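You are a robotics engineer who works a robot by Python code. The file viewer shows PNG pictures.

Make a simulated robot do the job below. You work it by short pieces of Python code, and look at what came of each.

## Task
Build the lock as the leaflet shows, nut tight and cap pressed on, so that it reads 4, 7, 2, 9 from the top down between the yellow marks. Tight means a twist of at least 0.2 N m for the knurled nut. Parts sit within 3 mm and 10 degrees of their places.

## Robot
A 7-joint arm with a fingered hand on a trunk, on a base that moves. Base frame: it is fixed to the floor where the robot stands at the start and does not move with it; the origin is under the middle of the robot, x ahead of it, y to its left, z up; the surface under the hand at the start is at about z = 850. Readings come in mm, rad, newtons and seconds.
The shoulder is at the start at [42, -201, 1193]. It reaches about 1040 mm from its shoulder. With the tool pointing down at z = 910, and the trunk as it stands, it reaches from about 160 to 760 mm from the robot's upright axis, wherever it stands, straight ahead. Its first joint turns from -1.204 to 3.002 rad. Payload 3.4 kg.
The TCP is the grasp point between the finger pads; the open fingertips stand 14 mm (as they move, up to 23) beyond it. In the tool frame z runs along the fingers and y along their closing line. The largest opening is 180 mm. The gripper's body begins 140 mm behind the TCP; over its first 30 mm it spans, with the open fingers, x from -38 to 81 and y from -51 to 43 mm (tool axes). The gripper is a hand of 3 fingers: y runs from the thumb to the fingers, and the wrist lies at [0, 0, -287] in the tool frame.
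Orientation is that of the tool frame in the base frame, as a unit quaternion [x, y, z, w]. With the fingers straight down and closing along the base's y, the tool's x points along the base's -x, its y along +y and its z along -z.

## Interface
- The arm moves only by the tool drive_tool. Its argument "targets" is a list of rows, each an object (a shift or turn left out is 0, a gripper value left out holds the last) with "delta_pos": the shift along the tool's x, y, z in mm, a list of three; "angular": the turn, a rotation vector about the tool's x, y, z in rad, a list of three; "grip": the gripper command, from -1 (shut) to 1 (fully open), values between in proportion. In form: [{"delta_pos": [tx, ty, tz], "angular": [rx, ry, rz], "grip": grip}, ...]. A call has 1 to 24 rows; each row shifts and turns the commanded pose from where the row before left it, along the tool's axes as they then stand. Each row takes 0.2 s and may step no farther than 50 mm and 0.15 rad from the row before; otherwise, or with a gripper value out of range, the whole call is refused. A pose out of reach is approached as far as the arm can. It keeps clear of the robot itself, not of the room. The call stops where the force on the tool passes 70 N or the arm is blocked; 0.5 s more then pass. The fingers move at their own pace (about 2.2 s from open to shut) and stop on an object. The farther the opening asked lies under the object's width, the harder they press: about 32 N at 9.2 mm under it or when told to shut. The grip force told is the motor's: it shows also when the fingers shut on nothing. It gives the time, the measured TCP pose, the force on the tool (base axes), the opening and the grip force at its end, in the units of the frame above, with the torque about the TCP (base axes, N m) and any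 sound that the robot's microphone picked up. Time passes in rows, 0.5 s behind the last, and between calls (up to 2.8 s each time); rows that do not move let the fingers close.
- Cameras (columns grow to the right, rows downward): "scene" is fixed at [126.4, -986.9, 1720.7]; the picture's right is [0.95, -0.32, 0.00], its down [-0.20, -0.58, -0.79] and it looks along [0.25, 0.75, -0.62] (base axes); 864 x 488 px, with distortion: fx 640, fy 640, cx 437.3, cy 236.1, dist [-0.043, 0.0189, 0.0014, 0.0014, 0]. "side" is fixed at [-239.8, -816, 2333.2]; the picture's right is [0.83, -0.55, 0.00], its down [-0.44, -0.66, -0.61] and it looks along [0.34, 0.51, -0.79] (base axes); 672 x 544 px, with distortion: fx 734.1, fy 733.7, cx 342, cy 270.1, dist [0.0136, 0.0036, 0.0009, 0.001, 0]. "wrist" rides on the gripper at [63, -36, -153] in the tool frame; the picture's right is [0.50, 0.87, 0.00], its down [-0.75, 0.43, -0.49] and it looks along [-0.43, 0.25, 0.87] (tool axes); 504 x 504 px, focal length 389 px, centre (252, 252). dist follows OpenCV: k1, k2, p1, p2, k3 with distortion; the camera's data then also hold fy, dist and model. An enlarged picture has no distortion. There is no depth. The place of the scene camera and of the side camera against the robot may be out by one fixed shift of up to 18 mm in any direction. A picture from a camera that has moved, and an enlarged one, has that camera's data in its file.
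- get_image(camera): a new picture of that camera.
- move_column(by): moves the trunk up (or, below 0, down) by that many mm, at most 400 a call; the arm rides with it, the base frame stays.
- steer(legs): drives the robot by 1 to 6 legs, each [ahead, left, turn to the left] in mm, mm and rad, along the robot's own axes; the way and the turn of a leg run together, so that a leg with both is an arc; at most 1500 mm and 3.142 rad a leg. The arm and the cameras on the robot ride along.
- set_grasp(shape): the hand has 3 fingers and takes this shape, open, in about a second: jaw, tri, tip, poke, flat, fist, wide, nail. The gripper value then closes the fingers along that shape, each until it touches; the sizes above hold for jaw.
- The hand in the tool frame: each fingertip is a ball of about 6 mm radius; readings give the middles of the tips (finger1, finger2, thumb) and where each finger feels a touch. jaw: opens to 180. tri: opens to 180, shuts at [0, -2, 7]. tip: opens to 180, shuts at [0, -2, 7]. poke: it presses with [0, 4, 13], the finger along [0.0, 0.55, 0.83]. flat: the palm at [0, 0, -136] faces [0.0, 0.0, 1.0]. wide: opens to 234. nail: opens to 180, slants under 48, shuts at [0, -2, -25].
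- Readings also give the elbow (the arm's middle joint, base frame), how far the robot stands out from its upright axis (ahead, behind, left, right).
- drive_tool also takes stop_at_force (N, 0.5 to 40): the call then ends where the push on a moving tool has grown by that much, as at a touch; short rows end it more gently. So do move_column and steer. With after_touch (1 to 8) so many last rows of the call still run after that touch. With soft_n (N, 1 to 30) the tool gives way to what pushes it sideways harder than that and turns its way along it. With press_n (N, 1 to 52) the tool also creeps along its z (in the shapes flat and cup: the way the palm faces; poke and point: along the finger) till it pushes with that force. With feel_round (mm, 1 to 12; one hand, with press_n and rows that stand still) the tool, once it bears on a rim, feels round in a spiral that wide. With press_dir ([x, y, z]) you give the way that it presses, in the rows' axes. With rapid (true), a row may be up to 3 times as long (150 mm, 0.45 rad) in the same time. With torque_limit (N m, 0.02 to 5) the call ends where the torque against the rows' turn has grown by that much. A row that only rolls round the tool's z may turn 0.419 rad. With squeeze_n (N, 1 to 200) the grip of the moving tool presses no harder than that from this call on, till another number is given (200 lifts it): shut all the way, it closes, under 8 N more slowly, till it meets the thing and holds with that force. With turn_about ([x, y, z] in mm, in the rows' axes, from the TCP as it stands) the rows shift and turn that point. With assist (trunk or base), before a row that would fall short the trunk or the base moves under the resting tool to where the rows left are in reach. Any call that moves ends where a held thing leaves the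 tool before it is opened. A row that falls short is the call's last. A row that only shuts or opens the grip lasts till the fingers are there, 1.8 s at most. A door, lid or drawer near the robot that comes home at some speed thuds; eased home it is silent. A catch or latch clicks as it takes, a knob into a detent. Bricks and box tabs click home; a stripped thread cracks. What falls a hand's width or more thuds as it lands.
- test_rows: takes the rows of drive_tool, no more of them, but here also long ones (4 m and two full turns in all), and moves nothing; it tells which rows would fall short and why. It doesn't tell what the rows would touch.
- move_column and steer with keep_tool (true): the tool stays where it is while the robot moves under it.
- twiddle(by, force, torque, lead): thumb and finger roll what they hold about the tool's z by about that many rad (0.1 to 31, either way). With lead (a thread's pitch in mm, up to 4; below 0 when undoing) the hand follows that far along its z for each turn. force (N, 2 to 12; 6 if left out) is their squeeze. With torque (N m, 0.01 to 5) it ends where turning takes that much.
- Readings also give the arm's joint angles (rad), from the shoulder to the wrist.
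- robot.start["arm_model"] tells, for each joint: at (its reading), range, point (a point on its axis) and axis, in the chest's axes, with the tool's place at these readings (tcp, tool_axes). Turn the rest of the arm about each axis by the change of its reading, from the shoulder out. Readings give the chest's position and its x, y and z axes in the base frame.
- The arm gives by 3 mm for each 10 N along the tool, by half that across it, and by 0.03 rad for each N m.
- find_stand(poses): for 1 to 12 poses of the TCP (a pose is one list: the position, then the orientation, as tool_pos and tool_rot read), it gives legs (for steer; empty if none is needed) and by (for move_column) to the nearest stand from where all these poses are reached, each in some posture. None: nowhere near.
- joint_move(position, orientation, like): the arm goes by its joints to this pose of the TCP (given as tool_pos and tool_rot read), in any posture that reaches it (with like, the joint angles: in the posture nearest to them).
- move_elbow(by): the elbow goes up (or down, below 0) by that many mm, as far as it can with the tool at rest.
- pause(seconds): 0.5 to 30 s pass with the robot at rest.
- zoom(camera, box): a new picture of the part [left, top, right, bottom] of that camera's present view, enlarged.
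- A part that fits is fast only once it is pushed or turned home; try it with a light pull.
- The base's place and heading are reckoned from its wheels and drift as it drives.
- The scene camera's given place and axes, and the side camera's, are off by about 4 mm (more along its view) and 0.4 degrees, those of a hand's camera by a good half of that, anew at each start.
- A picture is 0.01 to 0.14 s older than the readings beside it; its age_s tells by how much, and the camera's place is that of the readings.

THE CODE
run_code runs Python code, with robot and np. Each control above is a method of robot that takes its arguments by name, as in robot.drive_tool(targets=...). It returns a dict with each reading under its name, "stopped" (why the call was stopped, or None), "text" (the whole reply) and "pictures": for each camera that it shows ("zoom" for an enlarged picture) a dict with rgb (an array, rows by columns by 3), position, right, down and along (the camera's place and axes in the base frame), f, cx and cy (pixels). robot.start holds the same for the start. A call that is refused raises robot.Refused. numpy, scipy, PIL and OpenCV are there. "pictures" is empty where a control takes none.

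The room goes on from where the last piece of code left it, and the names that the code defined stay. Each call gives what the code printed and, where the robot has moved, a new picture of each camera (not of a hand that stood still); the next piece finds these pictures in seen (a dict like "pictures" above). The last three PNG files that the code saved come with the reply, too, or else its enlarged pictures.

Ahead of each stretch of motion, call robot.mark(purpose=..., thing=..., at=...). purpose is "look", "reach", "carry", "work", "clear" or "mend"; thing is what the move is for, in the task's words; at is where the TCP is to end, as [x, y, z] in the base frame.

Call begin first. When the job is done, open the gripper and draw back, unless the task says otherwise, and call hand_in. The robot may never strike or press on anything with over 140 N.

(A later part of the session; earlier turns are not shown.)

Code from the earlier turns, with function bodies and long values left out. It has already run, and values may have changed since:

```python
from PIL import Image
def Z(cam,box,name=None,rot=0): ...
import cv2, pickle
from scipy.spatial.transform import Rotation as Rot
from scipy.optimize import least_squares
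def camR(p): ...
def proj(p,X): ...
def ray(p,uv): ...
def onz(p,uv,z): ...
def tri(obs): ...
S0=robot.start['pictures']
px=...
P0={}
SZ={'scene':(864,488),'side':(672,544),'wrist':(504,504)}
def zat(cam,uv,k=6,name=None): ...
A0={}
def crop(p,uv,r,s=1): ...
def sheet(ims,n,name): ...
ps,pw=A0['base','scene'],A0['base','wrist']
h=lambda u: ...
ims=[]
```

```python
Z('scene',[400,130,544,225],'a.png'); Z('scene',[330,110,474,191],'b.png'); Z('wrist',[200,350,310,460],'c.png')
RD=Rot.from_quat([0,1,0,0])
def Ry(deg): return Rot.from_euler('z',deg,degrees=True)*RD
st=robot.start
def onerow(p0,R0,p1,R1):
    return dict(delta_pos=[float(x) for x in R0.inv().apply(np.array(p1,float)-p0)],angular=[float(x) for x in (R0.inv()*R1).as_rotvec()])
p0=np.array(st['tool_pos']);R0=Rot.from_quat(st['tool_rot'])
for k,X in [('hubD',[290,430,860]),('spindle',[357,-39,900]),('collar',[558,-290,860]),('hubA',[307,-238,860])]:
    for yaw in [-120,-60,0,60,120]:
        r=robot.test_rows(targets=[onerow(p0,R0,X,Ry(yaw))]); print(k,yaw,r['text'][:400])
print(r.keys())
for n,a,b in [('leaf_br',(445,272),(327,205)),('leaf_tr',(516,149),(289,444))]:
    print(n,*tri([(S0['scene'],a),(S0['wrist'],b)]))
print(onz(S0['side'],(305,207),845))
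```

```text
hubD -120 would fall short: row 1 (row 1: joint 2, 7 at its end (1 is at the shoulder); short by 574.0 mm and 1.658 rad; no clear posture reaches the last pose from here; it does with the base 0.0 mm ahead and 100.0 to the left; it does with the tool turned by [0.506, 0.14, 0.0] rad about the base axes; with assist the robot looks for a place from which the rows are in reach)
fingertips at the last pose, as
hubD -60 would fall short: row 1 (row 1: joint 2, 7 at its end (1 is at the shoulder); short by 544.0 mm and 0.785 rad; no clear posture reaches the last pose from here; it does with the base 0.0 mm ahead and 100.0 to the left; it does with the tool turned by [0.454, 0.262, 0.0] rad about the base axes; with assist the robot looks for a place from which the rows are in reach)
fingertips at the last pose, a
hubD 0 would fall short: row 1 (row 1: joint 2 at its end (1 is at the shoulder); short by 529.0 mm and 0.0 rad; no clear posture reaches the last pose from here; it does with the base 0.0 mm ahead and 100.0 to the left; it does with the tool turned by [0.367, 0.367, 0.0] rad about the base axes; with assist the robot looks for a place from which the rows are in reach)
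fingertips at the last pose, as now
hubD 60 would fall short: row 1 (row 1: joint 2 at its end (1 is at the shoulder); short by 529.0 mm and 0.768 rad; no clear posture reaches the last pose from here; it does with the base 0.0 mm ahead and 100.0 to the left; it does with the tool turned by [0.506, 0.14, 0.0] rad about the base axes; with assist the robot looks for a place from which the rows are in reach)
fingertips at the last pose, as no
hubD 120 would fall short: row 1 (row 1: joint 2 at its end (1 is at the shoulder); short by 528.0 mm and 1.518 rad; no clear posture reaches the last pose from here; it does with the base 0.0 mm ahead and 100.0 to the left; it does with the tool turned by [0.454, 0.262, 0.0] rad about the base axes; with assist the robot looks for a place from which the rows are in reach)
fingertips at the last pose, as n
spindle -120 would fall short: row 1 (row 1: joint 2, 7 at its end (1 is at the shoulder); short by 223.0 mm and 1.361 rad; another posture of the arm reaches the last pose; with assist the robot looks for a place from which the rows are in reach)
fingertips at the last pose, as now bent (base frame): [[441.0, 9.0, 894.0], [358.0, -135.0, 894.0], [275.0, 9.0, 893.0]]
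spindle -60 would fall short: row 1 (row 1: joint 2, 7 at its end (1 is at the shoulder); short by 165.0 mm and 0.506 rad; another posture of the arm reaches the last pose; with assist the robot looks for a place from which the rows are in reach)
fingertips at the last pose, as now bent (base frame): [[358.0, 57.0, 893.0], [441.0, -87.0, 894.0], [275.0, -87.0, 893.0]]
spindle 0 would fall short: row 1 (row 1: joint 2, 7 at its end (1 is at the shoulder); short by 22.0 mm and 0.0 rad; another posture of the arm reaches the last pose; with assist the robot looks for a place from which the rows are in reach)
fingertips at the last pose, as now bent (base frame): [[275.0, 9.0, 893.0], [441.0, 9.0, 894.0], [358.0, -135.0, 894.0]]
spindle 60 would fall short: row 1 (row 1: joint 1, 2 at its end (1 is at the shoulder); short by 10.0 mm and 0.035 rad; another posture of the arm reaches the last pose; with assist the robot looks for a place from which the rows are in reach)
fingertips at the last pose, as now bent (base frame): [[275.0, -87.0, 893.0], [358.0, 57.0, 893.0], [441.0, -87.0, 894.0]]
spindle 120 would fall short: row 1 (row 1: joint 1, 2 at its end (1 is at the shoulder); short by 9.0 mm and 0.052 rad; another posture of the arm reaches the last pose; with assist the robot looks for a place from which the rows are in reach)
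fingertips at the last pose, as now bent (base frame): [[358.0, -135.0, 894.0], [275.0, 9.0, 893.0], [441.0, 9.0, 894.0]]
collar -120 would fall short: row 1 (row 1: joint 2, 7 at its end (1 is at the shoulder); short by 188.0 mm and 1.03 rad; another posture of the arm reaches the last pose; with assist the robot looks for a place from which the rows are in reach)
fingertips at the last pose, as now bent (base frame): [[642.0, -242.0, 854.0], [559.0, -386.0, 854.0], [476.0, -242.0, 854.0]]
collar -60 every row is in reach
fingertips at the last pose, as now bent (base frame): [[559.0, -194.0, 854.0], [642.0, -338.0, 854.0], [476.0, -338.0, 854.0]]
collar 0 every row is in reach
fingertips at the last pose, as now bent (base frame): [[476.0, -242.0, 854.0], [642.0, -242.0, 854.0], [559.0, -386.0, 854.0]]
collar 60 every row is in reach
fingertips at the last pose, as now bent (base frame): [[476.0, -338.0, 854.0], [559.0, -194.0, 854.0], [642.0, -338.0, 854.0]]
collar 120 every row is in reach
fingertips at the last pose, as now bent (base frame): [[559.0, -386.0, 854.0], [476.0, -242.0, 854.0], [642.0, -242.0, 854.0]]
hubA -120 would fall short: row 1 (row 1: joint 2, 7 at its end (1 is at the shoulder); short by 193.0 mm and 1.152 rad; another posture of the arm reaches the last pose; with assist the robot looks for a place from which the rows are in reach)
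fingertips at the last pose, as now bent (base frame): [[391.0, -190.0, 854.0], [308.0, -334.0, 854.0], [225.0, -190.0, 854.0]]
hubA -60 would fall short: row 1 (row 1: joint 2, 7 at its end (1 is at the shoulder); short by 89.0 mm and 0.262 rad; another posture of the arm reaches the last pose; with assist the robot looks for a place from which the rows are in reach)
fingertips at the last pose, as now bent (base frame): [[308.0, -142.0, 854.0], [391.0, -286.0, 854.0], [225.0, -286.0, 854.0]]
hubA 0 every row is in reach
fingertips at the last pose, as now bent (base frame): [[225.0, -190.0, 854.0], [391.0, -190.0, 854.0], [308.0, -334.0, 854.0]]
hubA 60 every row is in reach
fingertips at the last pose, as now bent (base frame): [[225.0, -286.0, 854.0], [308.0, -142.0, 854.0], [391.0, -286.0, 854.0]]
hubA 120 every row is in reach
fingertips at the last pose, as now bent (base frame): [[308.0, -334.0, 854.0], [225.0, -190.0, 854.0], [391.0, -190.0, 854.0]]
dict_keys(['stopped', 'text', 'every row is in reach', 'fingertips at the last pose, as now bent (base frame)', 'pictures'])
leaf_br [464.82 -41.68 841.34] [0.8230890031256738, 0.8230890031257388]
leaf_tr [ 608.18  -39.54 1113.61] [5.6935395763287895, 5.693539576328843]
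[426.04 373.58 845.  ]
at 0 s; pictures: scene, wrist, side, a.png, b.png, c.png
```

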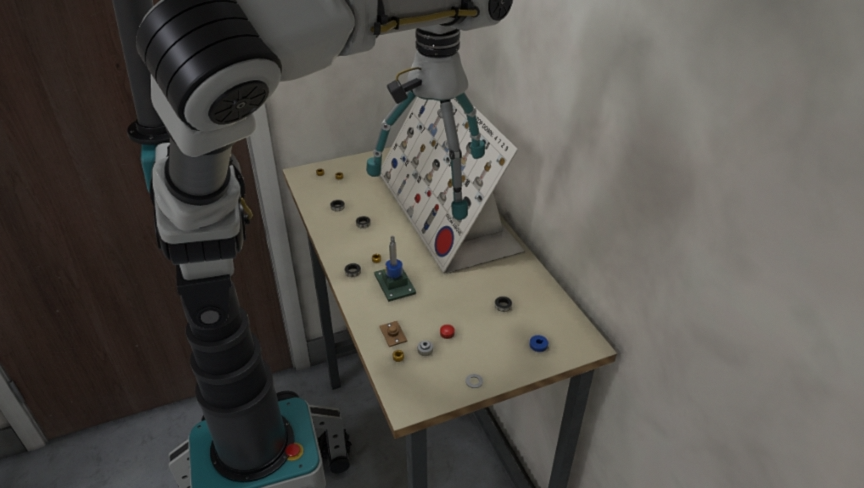

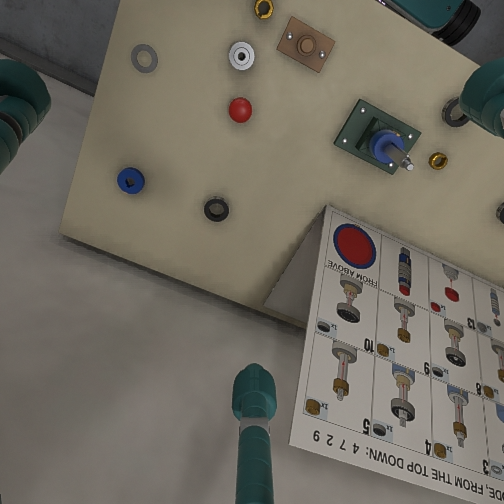

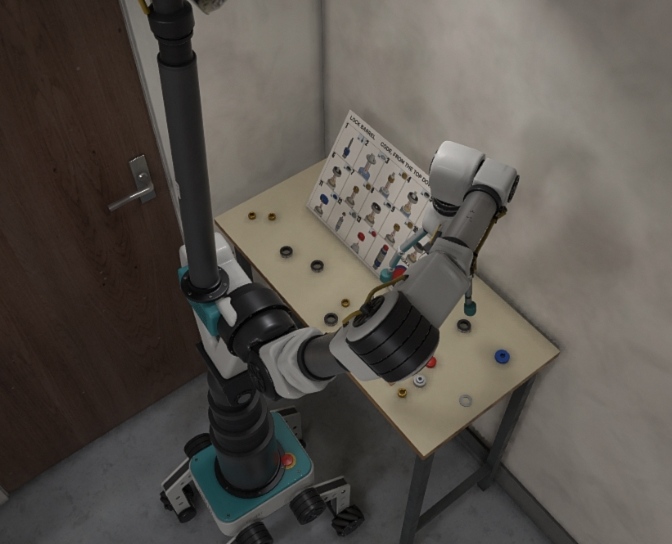

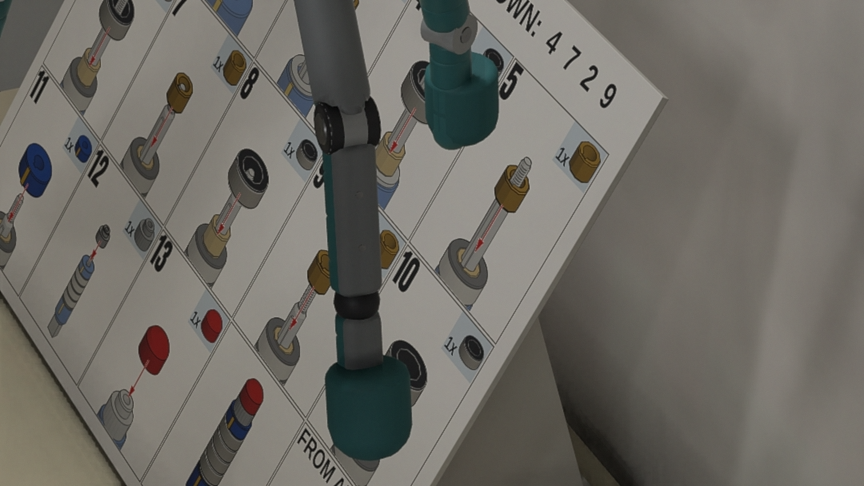

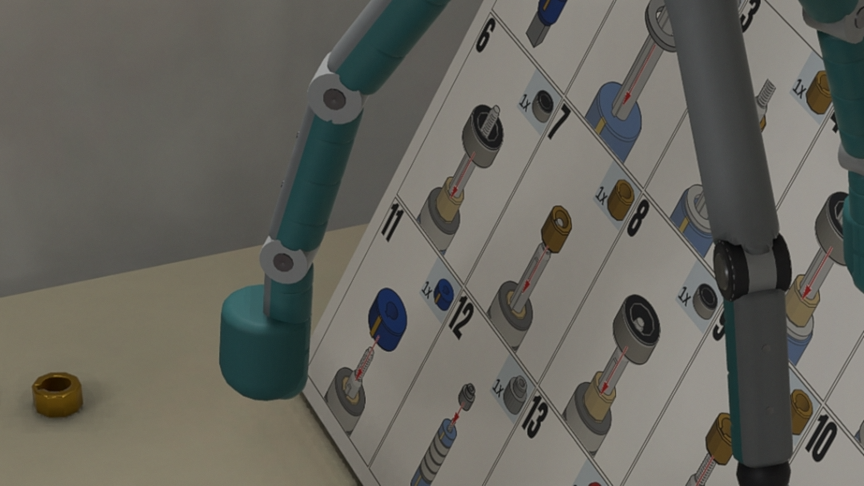

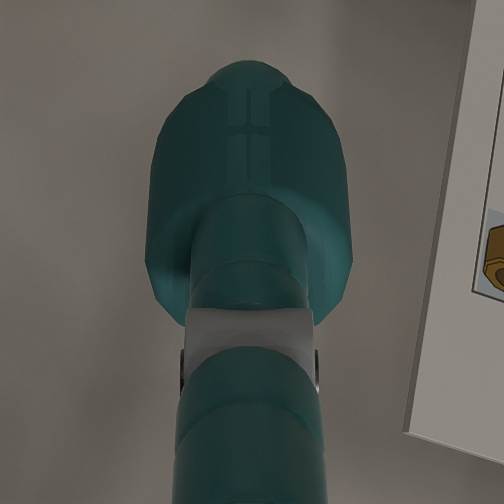

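```python
AM=st['arm_model']; q0=np.array(AM['at']); RG=np.array(AM['range']); PT=np.array(AM['point']); AX=np.array(AM['axis']); AX/=np.linalg.norm(AX,axis=1)[:,None]
TA=np.array(AM['tool_axes']).T
def rod(a,t):
    K=np.array([[0,-a[2],a[1]],[a[2],0,-a[0]],[-a[1],a[0],0]]); return np.eye(3)+np.sin(t)*K+(1-np.cos(t))*K@K
def fk(q,chest=None,CA=None):
    chest=np.array(st['chest position']) if chest is None else chest
    CA=np.array(st['chest axes']).T if CA is None else CA
    R=np.eye(3);t=np.zeros(3);pts=[]
    for i in range(7):
        pts.append(R@PT[i]+t)
        Ri=rod(AX[i],q[i]-q0[i]); t=R@(PT[i]-Ri@PT[i])+t; R=R@Ri
    return chest+CA@(R@np.array(AM['tcp'])+t), CA@R@TA, [chest+CA@p for p in pts]
print(fk(q0)[0],fk(q0)[2])
def pose(X,yaw): return [float(x) for x in X]+[float(x) for x in Ry(yaw).as_quat()]
poses=[pose([416,-331,850],0),pose([558,-290,855],90),pose([290,430,855],60),pose([335,397,855],0),pose([357,-39,900],0),pose([357,-39,1000],-60),pose([357,-39,1000],90),pose([307,-238,855],-90),pose([540,-173,855],60),pose([302,266,855],0),pose([290,430,1000],60)]
r=robot.find_stand(poses=poses); print(r['text'])
def ik(X,Rt,qs,chest=None,CA=None,w=0.02,margin=0.05):
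    def f(q):
        p,R,_=fk(q,chest,CA)
        return np.r_[p-X,300*Rot.from_matrix(R@Rt.T).as_rotvec(),w*10*(q-qs)]
    s=least_squares(f,np.clip(qs,RG[:,0]+margin+1e-3,RG[:,1]-margin-1e-3),bounds=(RG[:,0]+margin,RG[:,1]-margin))
    return s.x,np.linalg.norm(s.fun[:6])
rng=np.random.default_rng(0)
for X in [[357,-39,900],[290,430,855]]:
  for i in range(14):
    q,e=ik(np.array(X),Ry(0).as_matrix(),rng.uniform(RG[:,0],RG[:,1]))
    if e<1: print(X,q,fk(q)[2][3])
```

```text
[ 393.74 -197.03 1199.23] [array([  41.63, -126.2 , 1192.4 ]), array([  41.65, -201.2 , 1192.38]), array([  52.23, -267.8 , 1285.97]), array([ 107.22, -412.94, 1508.5 ]), array([ 217.41, -371.88, 1519.23]), array([ 393.02, -196.34, 1486.47]), array([ 393.14, -196.41, 1431.41])]
legs: [[0.0, 150.0, 0.0]]
by: 0.0
[357, -39, 900] [ 2.46  0.25 -2.52  2.17 -1.03  0.7   2.83] [ 319.37 -279.9  1448.81]
[357, -39, 900] [ 2.74 -0.1  -2.51  2.46  2.41 -0.31 -0.25] [ 239.9  -143.24 1518.59]
[357, -39, 900] [ 2.74 -0.1  -2.51  2.46  2.41 -0.31 -0.25] [ 239.89 -143.24 1518.59]
at 0 s; pictures: scene, wrist, side
```

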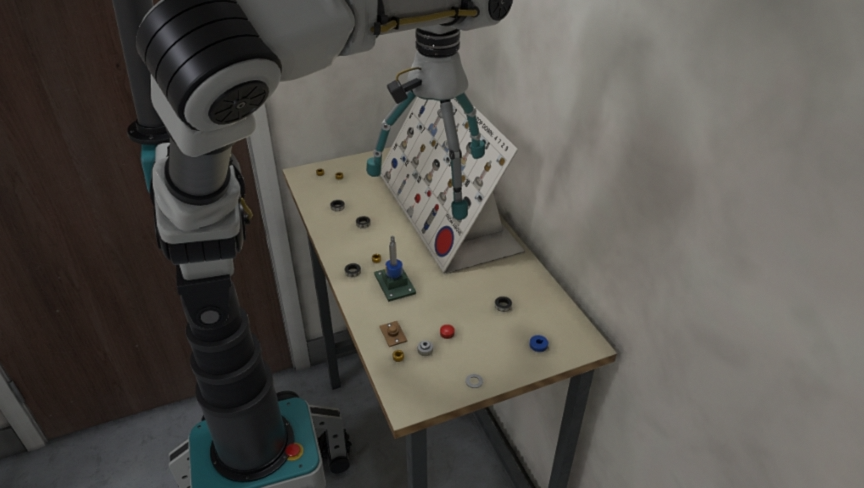

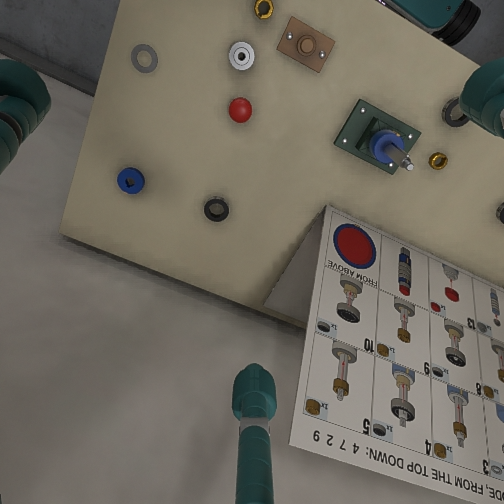

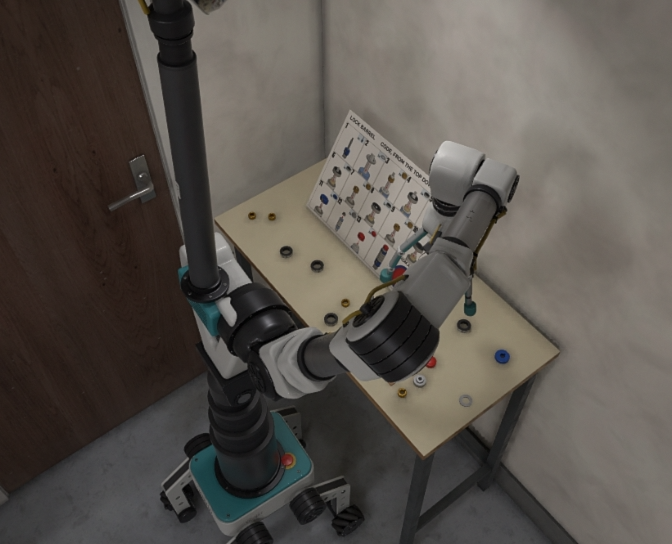

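```python
for n,uv in [('door',(150,408)),('door2',(45,440)),('wall',(290,372)),('legFL',(335,388))]: print(n,onz(S0['scene'],uv,0))
for n,uv in [('door',(60,462)),('door',(160,400))]: print(n,onz(S0['side'],uv,0))
for n,uv in [('tFL',(283,170)),('tFR',(393,431)),('tBR',(617,352))]: print(n,onz(S0['scene'],uv,843))
for n,uv in [('wheelFL',(338,413)),('wheelFR',(340,465))]: print(n,onz(S0['scene'],uv,90))
def chain(ps):
    rows=[];p,R=p0,R0
    for X,yaw in ps:
        X=np.array(X,float);R1=Ry(yaw); rows.append(onerow(p,R,X,R1)); p,R=X,R1
    return rows
T={'sp':[357,-39,900],'sph':[357,-39,1000],'hubD':[290,430,855],'hubC':[335,397,855],'collar':[558,-290,855],'washer':[416,-331,850],'hubA':[307,-238,855]}
for dx,dy,dz in [(0,200,0),(0,200,200),(0,300,100),(0,300,200),(-60,300,200),(0,380,200),(-60,380,200),(-60,380,100)]:
    o=np.array([dx,dy,dz]); s=''
    for k,X in T.items():
        ok=[]
        for yaw in [-90,0,90,170]:
            r=robot.test_rows(targets=chain([(np.array(T['sph'])-o,yaw),(np.array([X[0],X[1],1000])-o,yaw),(np.array(X)-o,yaw)]))
            ok.append('+' if r['text'].startswith('every') else '-')
        s+=f' {k}:'+''.join(ok)
    print(o,s)
```

```text
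door [-349.88  536.89    0.  ]
door2 [-666.36  512.99    0.  ]
wall [111.31 542.21  -0.  ]
legFL [244.58 424.81   0.  ]
door [-479.56  523.83    0.  ]
door [-105.33  549.69    0.  ]
tFL [201.69 467.19 843.  ]
tFR [ 257.37 -381.84  843.  ]
tBR [ 687.18 -351.58  843.  ]
wheelFL [227.43 253.57  90.  ]
wheelFR [195.37  75.84  90.  ]
[  0 200   0]  sp:-+++ sph:-+++ hubD:---- hubC:---- collar:-+++ washer:-+++ hubA:-+++
[  0 200 200]  sp:-+++ sph:-+++ hubD:---- hubC:---- collar:---- washer:-+++ hubA:-+++
[  0 300 100]  sp:-+++ sph:-+++ hubD:---- hubC:---- collar:-+++ washer:-+++ hubA:-+++
[  0 300 200]  sp:-+++ sph:-+++ hubD:---- hubC:---- collar:---- washer:-+++ hubA:-+++
[-60 300 200]  sp:-+++ sph:-+++ hubD:---- hubC:---- collar:---- washer:---- hubA:-+++
[  0 380 200]  sp:++++ sph:++++ hubD:--++ hubC:-+++ collar:-+++ washer:-++- hubA:++++
[-60 380 200]  sp:++++ sph:++++ hubD:---- hubC:---- collar:---- washer:---- hubA:++++
[-60 380 100]  sp:++++ sph:++++ hubD:---- hubC:---- collar:---- washer:++++ hubA:++++
at 0 s; pictures: scene, wrist, side
```

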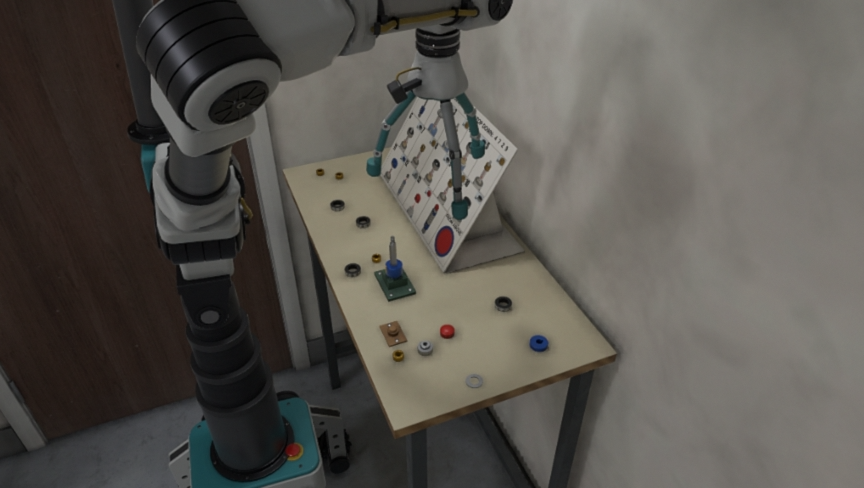

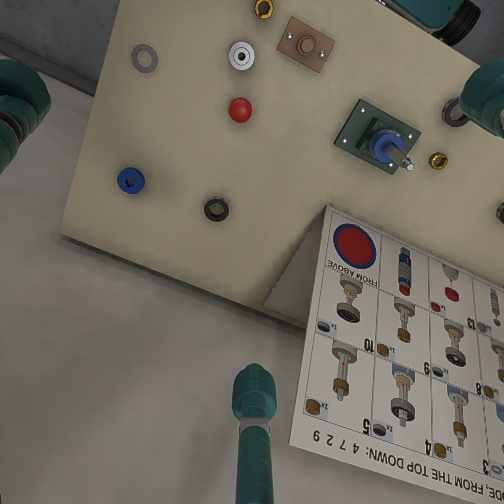

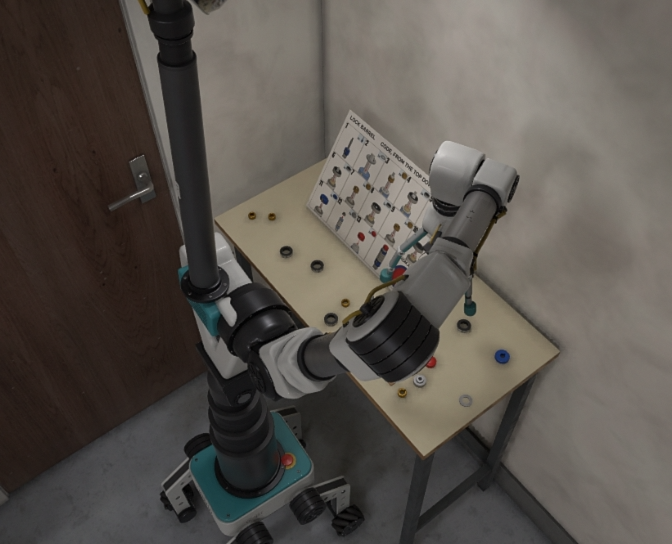

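```python
import time
def tochain(ps,b,th,dz):
    Rz=Rot.from_euler('z',-th,degrees=True)
    return chain([(Rz.apply(np.array(X,float)-[b[0],b[1],0])-[0,0,dz],yaw-th) for X,yaw in ps])
def evalstand(b,th,dz,yaws=(60,),verbose=False):
    s='';n=0
    for k,X in T.items():
        if k in('sph','hubC'): continue
        ok=[]
        for yaw in yaws:
            ps=[(T['sph'],yaw),([X[0],X[1],960],yaw),(X,yaw),([X[0],X[1],960],yaw),(T['sph'],yaw),(T['sp'],yaw)]
            r=robot.test_rows(targets=tochain(ps,b,th,dz))
            g=r['text'].startswith('every'); ok.append('+' if g else '-'); n+=g
            if verbose and not g: print(k,yaw,r['text'][:160])
        s+=f' {k}:'+''.join(ok)
    return n,s
t=time.time()
for th in [20,35,50]:
  for b in [(-60,150),(-130,150),(-60,60)]:
    for dz in [0,150]:
        print(b,th,dz,evalstand(b,th,dz,(90,)),round(time.time()-t))
```

```text
(-60, 150) 20 0 (4, ' sp:+ hubD:- collar:+ washer:+ hubA:+') 1
(-60, 150) 20 150 (4, ' sp:+ hubD:- collar:+ washer:+ hubA:+') 3
(-130, 150) 20 0 (4, ' sp:+ hubD:- collar:+ washer:+ hubA:+') 4
(-130, 150) 20 150 (4, ' sp:+ hubD:- collar:+ washer:+ hubA:+') 5
(-60, 60) 20 0 (4, ' sp:+ hubD:- collar:+ washer:+ hubA:+') 7
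(-60, 60) 20 150 (4, ' sp:+ hubD:- collar:+ washer:+ hubA:+') 8
(-60, 150) 35 0 (5, ' sp:+ hubD:+ collar:+ washer:+ hubA:+') 9
(-60, 150) 35 150 (5, ' sp:+ hubD:+ collar:+ washer:+ hubA:+') 10
(-130, 150) 35 0 (5, ' sp:+ hubD:+ collar:+ washer:+ hubA:+') 11
(-130, 150) 35 150 (5, ' sp:+ hubD:+ collar:+ washer:+ hubA:+') 12
(-60, 60) 35 0 (4, ' sp:+ hubD:- collar:+ washer:+ hubA:+') 13
(-60, 60) 35 150 (5, ' sp:+ hubD:+ collar:+ washer:+ hubA:+') 15
(-60, 150) 50 0 (3, ' sp:+ hubD:+ collar:+ washer:- hubA:-') 16
(-60, 150) 50 150 (5, ' sp:+ hubD:+ collar:+ washer:+ hubA:+') 17
(-130, 150) 50 0 (4, ' sp:+ hubD:+ collar:+ washer:+ hubA:-') 18
(-130, 150) 50 150 (5, ' sp:+ hubD:+ collar:+ washer:+ hubA:+') 19
(-60, 60) 50 0 (3, ' sp:+ hubD:+ collar:+ washer:- hubA:-') 21
(-60, 60) 50 150 (5, ' sp:+ hubD:+ collar:+ washer:+ hubA:+') 22
at 0 s; pictures: scene, wrist, side
```

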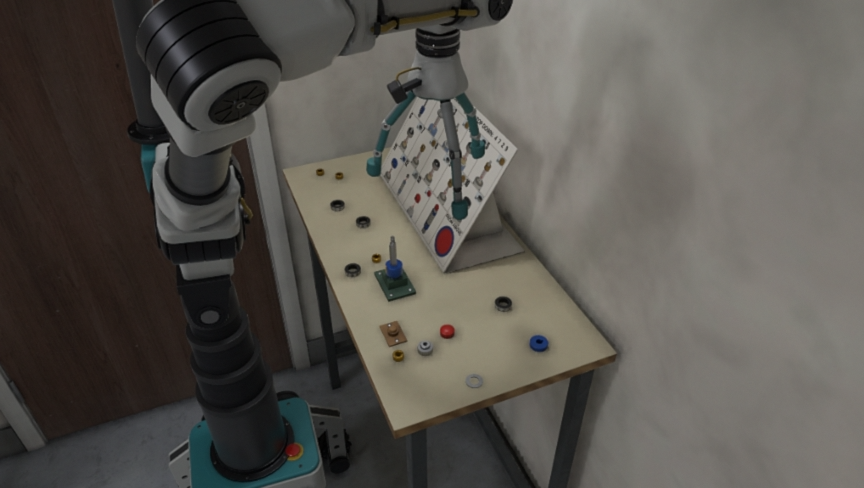

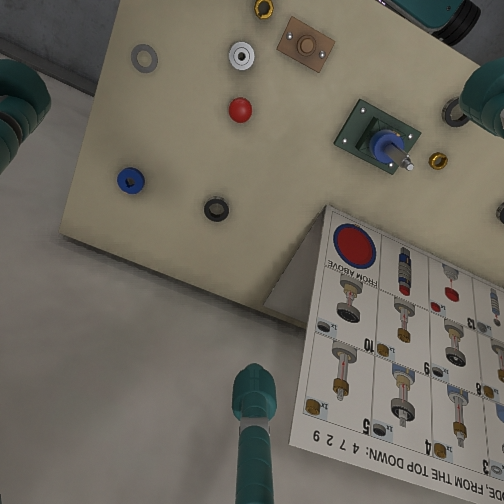

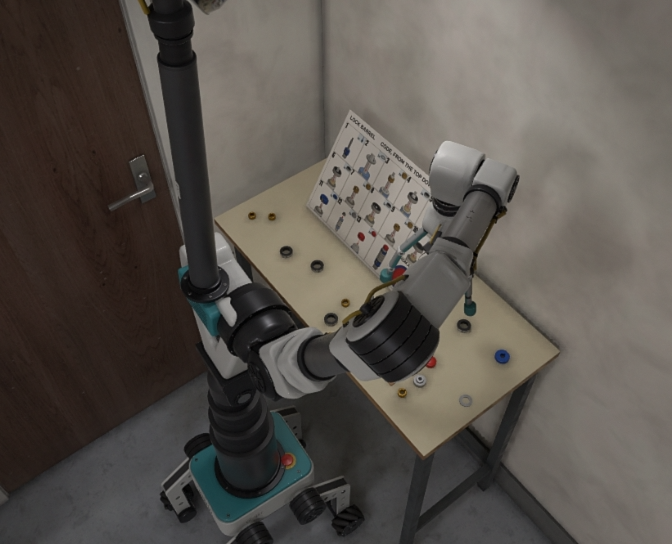

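```python
def yawscan(b,th,dz,X,yaws):
    s=''
    for yaw in yaws:
        ps=[(T['sph'],60),([X[0],X[1],960],(60+yaw)/2),([X[0],X[1],940],yaw),(X,yaw),([X[0],X[1],960],yaw)]
        r=robot.test_rows(targets=tochain(ps,b,th,dz)); s+='+' if r['text'].startswith('every') else '-'
    return s
yaws=[-60,-30,0,30,60,120,180,210,240,270]
print(yaws)
for b,th,dz in [((-110,110),40,0),((-110,110),40,100),((-110,110),40,200),((-70,120),40,150),((-150,110),45,120)]:
    print(b,th,dz,{k:yawscan(b,th,dz,X,yaws) for k,X in T.items() if k not in('hubC',)})
```

```text
[-60, -30, 0, 30, 60, 120, 180, 210, 240, 270]
(-110, 110) 40 0 {'sp': '-+++++++++', 'sph': '-+++++++++', 'hubD': '---+++++++', 'collar': '++++++++++', 'washer': '+++++++++-', 'hubA': '++++++++++'}
(-110, 110) 40 100 {'sp': '++++++++++', 'sph': '-+++++++++', 'hubD': '---+++++++', 'collar': '+++++++++-', 'washer': '+++++++++-', 'hubA': '++++++++++'}
(-110, 110) 40 200 {'sp': '-+++++++++', 'sph': '-+++++++++', 'hubD': '--++++++++', 'collar': '+++++++++-', 'washer': '+++++++++-', 'hubA': '++++++++++'}
(-70, 120) 40 150 {'sp': '-+++++++++', 'sph': '-+++++++++', 'hubD': '---+++++++', 'collar': '+++++++++-', 'washer': '+++++++++-', 'hubA': '++++++++++'}
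(-150, 110) 45 120 {'sp': '++++++++++', 'sph': '++++++++++', 'hubD': '---+++++++', 'collar': '+++++++++-', 'washer': '+++++++++-', 'hubA': '++++++++++'}
at 0 s; pictures: scene, wrist, side
```

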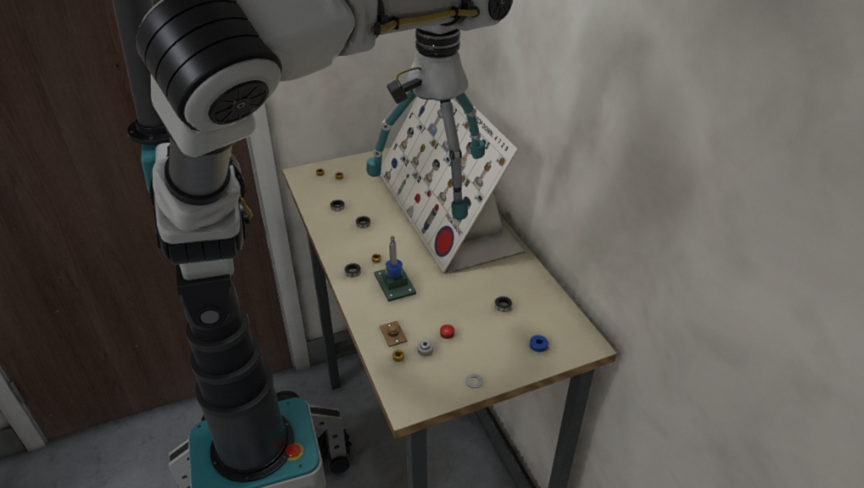

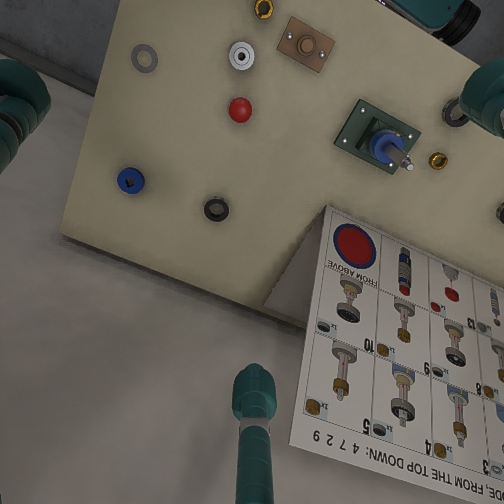

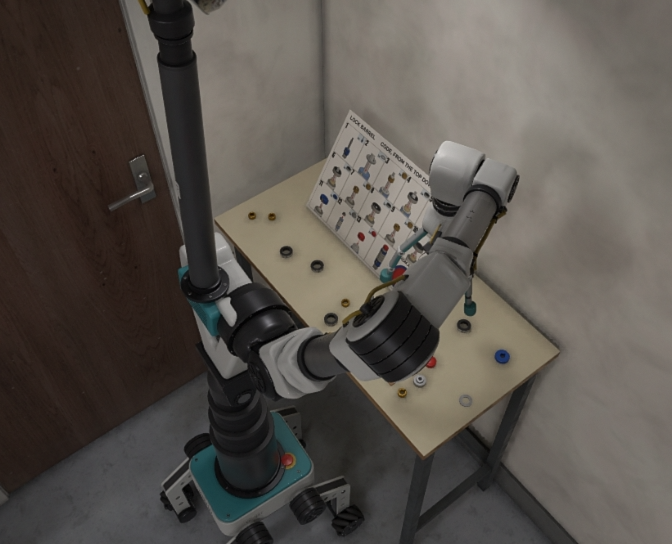

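```python
robot.mark(purpose="reach",thing="stand from which the spindle and all lock parts are in reach",at=[320,200,1198])
r=robot.steer(legs=[[-72,135,0.70]]); print(r['text'])
```

```text
time: 2.4
tool_pos: [323.0, 198.6, 1196.0]
tool_rot: [-0.343, 0.939, 0.003, -0.001]
wrist_force: [0.5, -0.1, -0.4]
torque: [0.0, -0.04, 0.01]
opening: 179.9
grasp_force: 0.0
shape: jaw
fingertips: [[82.8, 47.5, 6.8], [-82.3, 47.8, 7.2], [0.2, -96.0, 7.6]]
joint angles: [-0.038, 2.519, 0.405, 1.888, -0.621, 1.436, 2.086]
elbow: [241.3, -148.7, 1506.2]
trunk travel left (down, up): [-300.0, 242.0]
robot x, y, heading: [-111.9, 99.3, 0.701]
stands out: [488.0, 285.0, 263.0, 506.0]
chest position: [-89.8, 110.1, 1194.3]
chest axes: [[0.7609, 0.6446, -0.074], [-0.6461, 0.7632, 0.0041], [0.0591, 0.0446, 0.9973]]
at 2 s; pictures: scene, wrist, side
```

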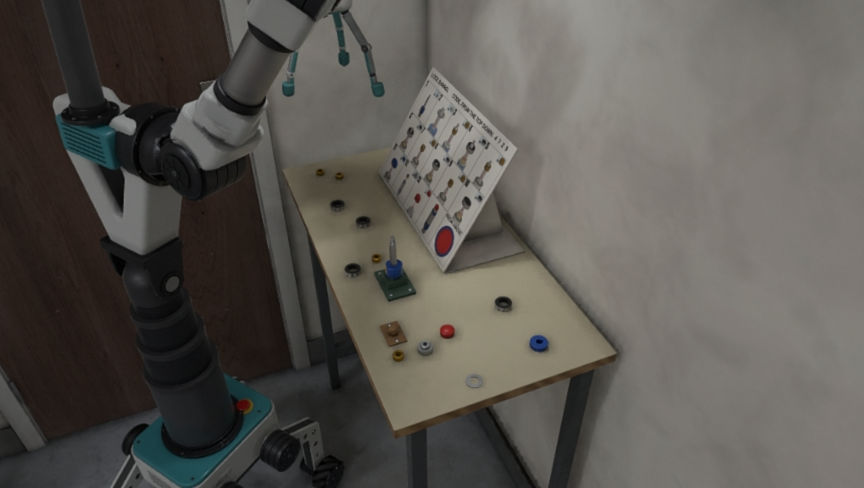

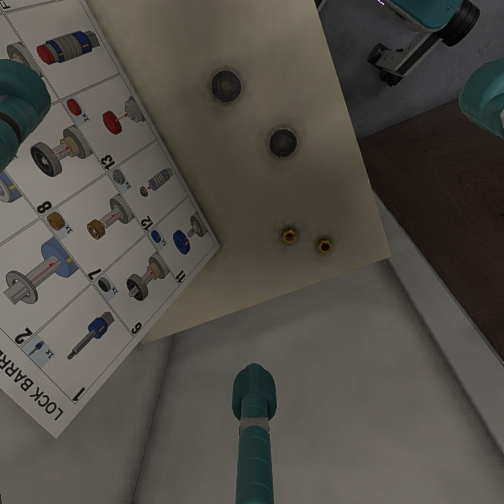

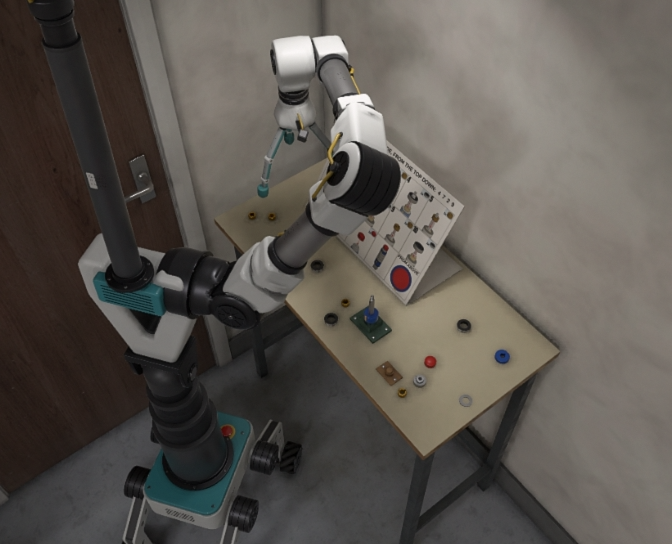

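```python
last=r; S1=dict(seen); R1state=r
pxw={'whC':(226,86),'whD':(283,143),'hubC':(289,237),'hubD':(325,246)}
A1={}
for k,uv in pxw.items(): A1[k,'wrist']=zat('wrist',uv)
for k,uv in {'base':(371,312),'cap':(430,361),'peg':(388,371)}.items(): A1[k,'side']=zat('side',uv)
def gam(p,g=0.6):
    q=dict(p); q['rgb']=(255*(p['rgb']/255.)**g).astype(np.uint8); return q
sheet([crop(gam(A1[k,'wrist']),(252,252),120 if k[0]=='w' else 80,2 if k[0]=='w' else 3) for k in pxw],2,'a.png')
Image.fromarray(A1['base','side']['rgb']).resize((1344,1088),Image.BICUBIC).save('b.png')
Z('wrist',[0,200,230,430],'c.png',180)
for k,uv in pxw.items(): print(k,onz(S1['wrist'],uv,853))
```

```text
whC [345.33 174.45 853.  ]
whD [302.27 261.07 853.  ]
hubC [334.7  391.97 853.  ]
hubD [289.76 424.05 853.  ]
at 2 s; pictures: a.png, b.png, c.png
```

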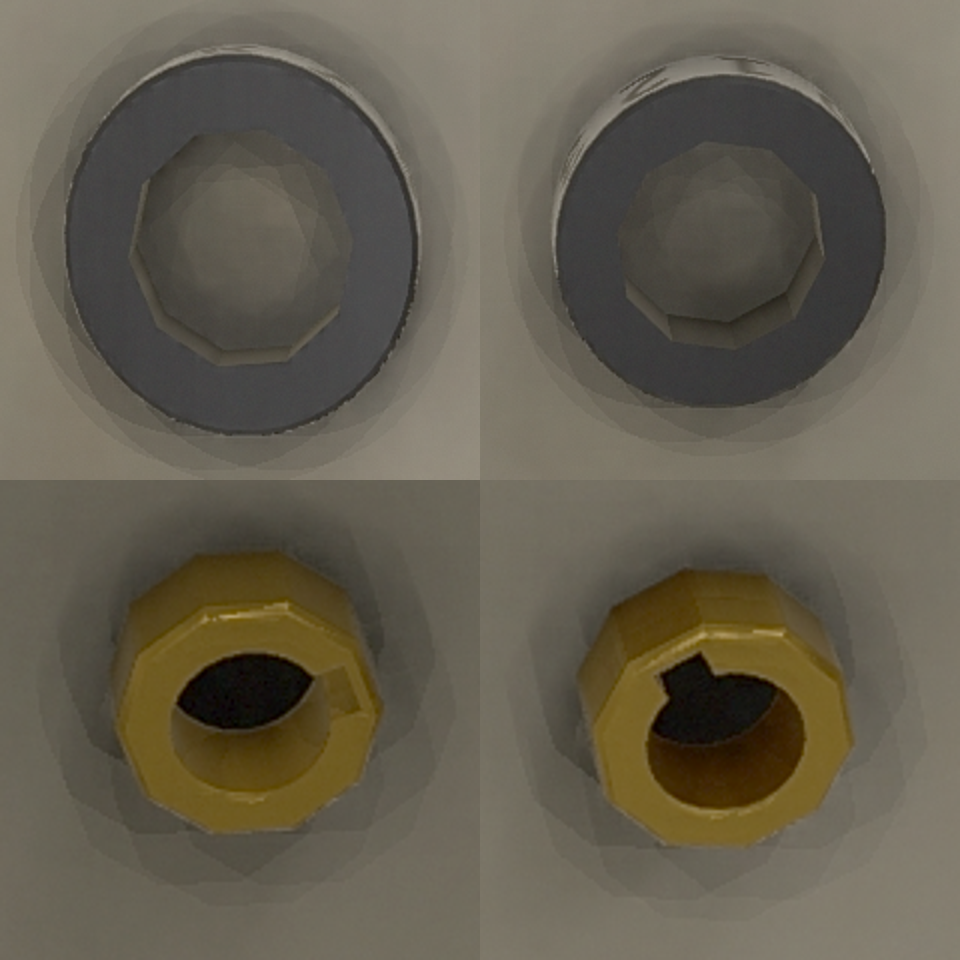

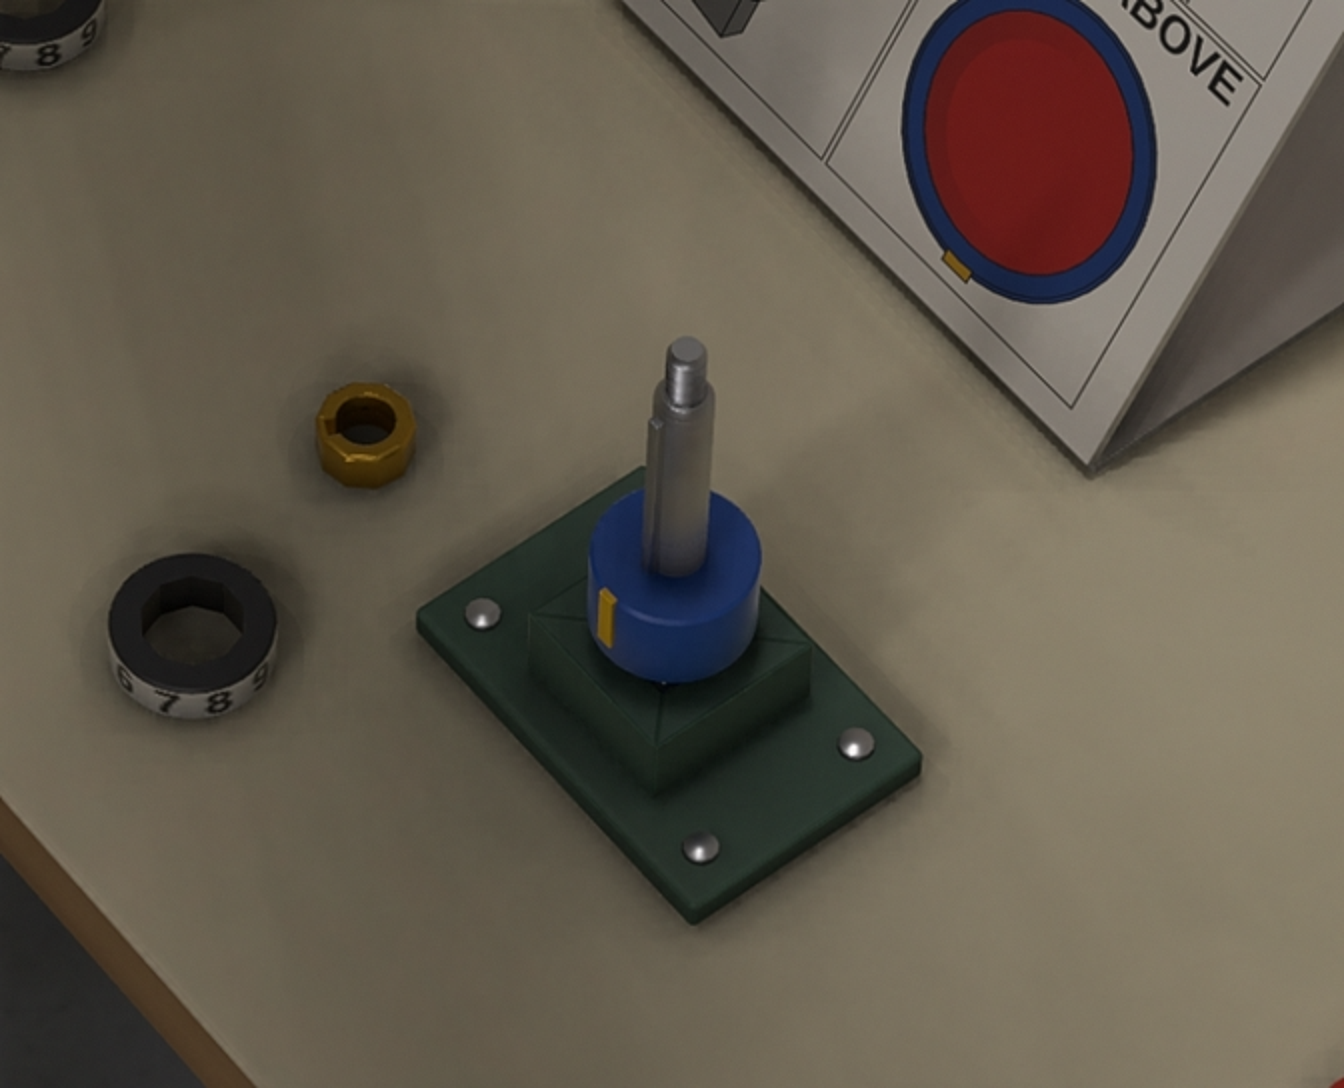

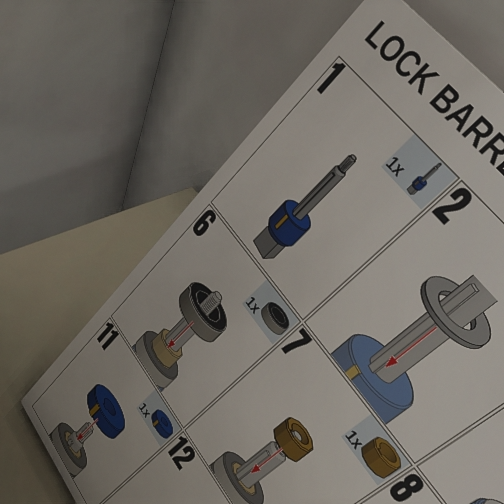

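```python
LOG=[]
def upd(r):
    global last
    last=r; LOG.append({k:v for k,v in r.items() if k!='pictures'}); return r
def cur(): return np.array(last['tool_pos'],float),Rot.from_quat(last['tool_rot'])
def yaw_of(R):
    m=(R*RD.inv()).as_matrix(); y=np.degrees(np.arctan2(m[1,0]-m[0,1],m[0,0]+m[1,1])); return (y+75)%360-75
def G(op): return float(np.clip(op/90.-1,-1,1))
def brief(r=None):
    r=r or last
    R=Rot.from_quat(r['tool_rot'])
    ex={k:v for k,v in r.items() if k not in st and k!='pictures'}
    print('t',r['time'],'pos',r['tool_pos'],'yaw %.2f'%yaw_of(R),'zax',np.round(R.apply([0,0,1])[:2]*1000),'F',r['wrist_force'],'T',r['torque'],'op',r['opening'],'gf',r['grasp_force'],'stop',r['stopped']); print('   tips',r['fingertips'],'q',r['joint angles'],ex)
def rows_from(poses,grips=None,start=None):
    p,R=start or cur(); rows=[]
    for i,(X,R1) in enumerate(poses):
        row=onerow(p,R,X,R1)
        if grips is not None and grips[i] is not None: row['grip']=float(grips[i])
        rows.append(row); p,R=np.array(X,float),R1
    return rows
def path(wps,yaw=None,vmax=45,wmax=0.14,rnd=25,yspan=(0,1),nmin=2):
    """smooth path from the present pose through wps; the turn is spread over yspan of the way"""
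    p,R=cur(); y0=yaw_of(R); yaw=y0 if yaw is None else yaw
    P=[p]+[np.array(w,float) for w in wps]; D=[P[0]]
    for i in range(1,len(P)-1):
        a,b,c=P[i-1],P[i],P[i+1]; r_=min(rnd,np.linalg.norm(b-a)*.45,np.linalg.norm(c-b)*.45)
        A=b+(a-b)/np.linalg.norm(a-b)*r_; C=b+(c-b)/np.linalg.norm(c-b)*r_
        D+=[(1-t)**2*A+2*t*(1-t)*b+t*t*C for t in np.linspace(0,1,9)]
    D=np.array(D+[P[-1]]); s=np.r_[0,np.cumsum(np.linalg.norm(np.diff(D,axis=0),axis=1))]+np.arange(len(D))*1e-9
    u=np.linspace(0,1,801); X=np.c_[[np.interp(u*s[-1],s,D[:,k]) for k in range(3)]].T
    f=np.clip((u-yspan[0])/(yspan[1]-yspan[0]),0,1); Y=y0+(yaw-y0)*f
    c=np.r_[0,np.cumsum(np.maximum(np.linalg.norm(np.diff(X,axis=0),axis=1)/vmax,np.abs(np.radians(np.diff(Y)))/wmax)+1e-9)]
    n=nmin
    while True:
        w=np.minimum(1,np.minimum(np.arange(n)+.7,n-np.arange(n)-.5)/2.)
        if w.sum()>=c[-1]*w.max(): break
        n+=1
    cc=np.cumsum(w)/w.sum()*c[-1]; uu=np.interp(cc,c,u)
    tilt=(R*Ry(y0).inv()).as_rotvec()
    return [(np.array([np.interp(a,u,X[:,k]) for k in range(3)]),Rot.from_rotvec(tilt*(1-a))*Ry(np.interp(a,u,Y))) for a in uu]
def run(poses,grip=None,grips=None,test=True,show=True,**kw):
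    if grips is None: grips=[grip]+[None]*(len(poses)-1)
    rows=rows_from(poses,grips)
    if test and len(rows)<=24:
        t=robot.test_rows(targets=rows)
        if not t['text'].startswith('every'): print('NOT RUN',t['text']); return None
    for i in range(0,len(rows),24):
        r=upd(robot.drive_tool(targets=rows[i:i+24],**kw))
        if r['stopped']: break
    if show: brief()
    return r
robot.mark(purpose="reach",thing="washer",at=[416,-331,905])
upd(robot.set_grasp(shape='nail')); brief()
r=run(path([[365,-39,1065]],40),grip=G(42))
```

```text
t 3.3 pos [322.2, 201.2, 1197.5] yaw 40.13 zax [-3.  3.] F [0.2, 0.2, -0.5] T [-0.01, 0.02, 0.02] op 179.9 gf 0.1 stop None
   tips [[82.8, 47.5, 6.8], [-82.3, 47.8, 7.2], [0.2, -96.0, 7.6]] q [-0.042, 2.525, 0.408, 1.888, -0.618, 1.435, 2.087] {}
t 6.2 pos [363.3, -39.7, 1066.4] yaw 39.99 zax [ 1. -2.] F [0.1, 0.2, -0.3] T [-0.02, 0.0, -0.01] op 42.0 gf 0.0 stop None
   tips [[24.2, 14.2, -23.9], [-24.1, 12.9, -25.5], [0.2, -27.3, -25.1]] q [0.808, 2.098, -0.538, 2.183, -1.112, 1.562, 1.866] {"joints allow a turn about the tool's z of": [1.396, -4.887]}
at 6 s; pictures: scene, wrist, side
```

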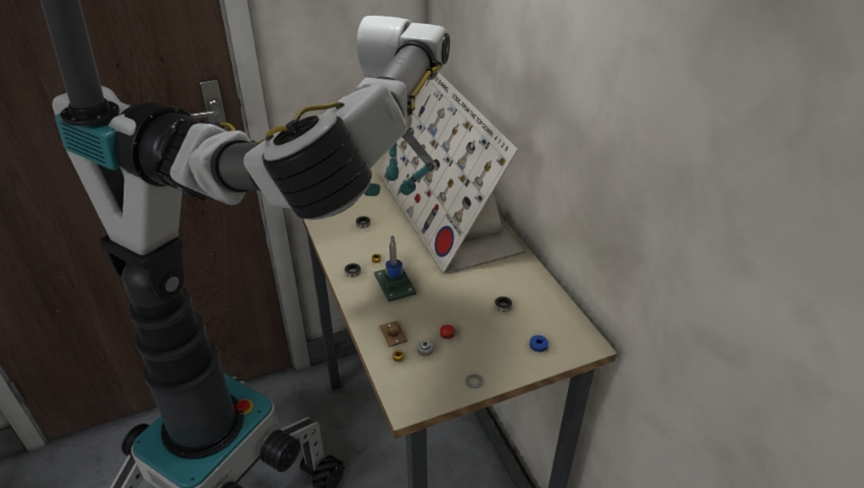

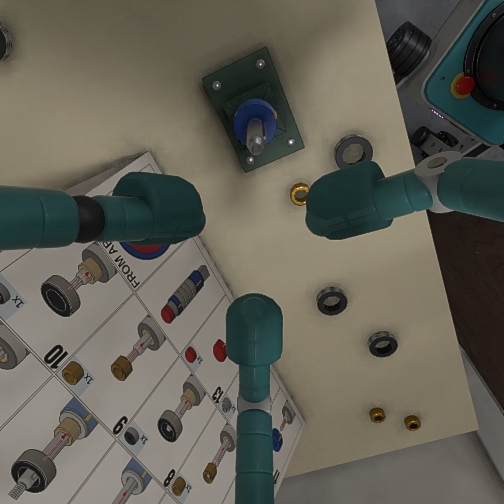

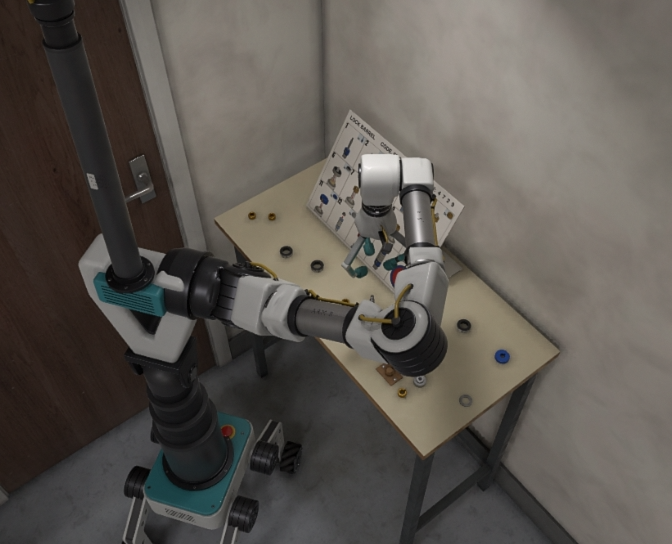

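```python
S2=dict(seen); A2={}
pxw2={'base':(254,124),'whB':(353,152),'whC':(332,300),'whD':(383,344),'hubC':(377,415),'hubD':(413,423),'hubB':(300,194)}
for k,uv in pxw2.items(): A2[k,'wrist']=zat('wrist',uv)
A2['plate','wrist']=zat('wrist',(254,110),3.8)
Image.fromarray(gam(A2['plate','wrist'],.75)['rgb']).resize((1008,1008),Image.BICUBIC).save('a.png')
zat('scene',(398,170),6,'b.png')
Z('wrist',[150,140,370,360],'c.png')
r=robot.get_image(camera='wrist'); print({k:v for k,v in r['pictures']['wrist'].items() if k!='rgb'}); print({k:v for k,v in S2['wrist'].items() if k!='rgb'}); print(r['text'])
```

```text
{'position': array([ 337.5, -108.4, 1219.3]), 'right': array([-0.94,  0.34, -0.  ]), 'down': array([0.3 , 0.82, 0.49]), 'along': array([ 0.17,  0.46, -0.87]), 'f': 389.1, 'cx': 252.0, 'cy': 252.0, 'age_s': 0.043}
{'position': array([ 337.5, -108.4, 1219.3]), 'right': array([-0.94,  0.34, -0.  ]), 'down': array([0.3 , 0.82, 0.49]), 'along': array([ 0.17,  0.46, -0.87]), 'f': 389.1, 'cx': 252.0, 'cy': 252.0, 'age_s': 0.043}
taken
at 6 s; pictures: a.png, b.png, c.png
```

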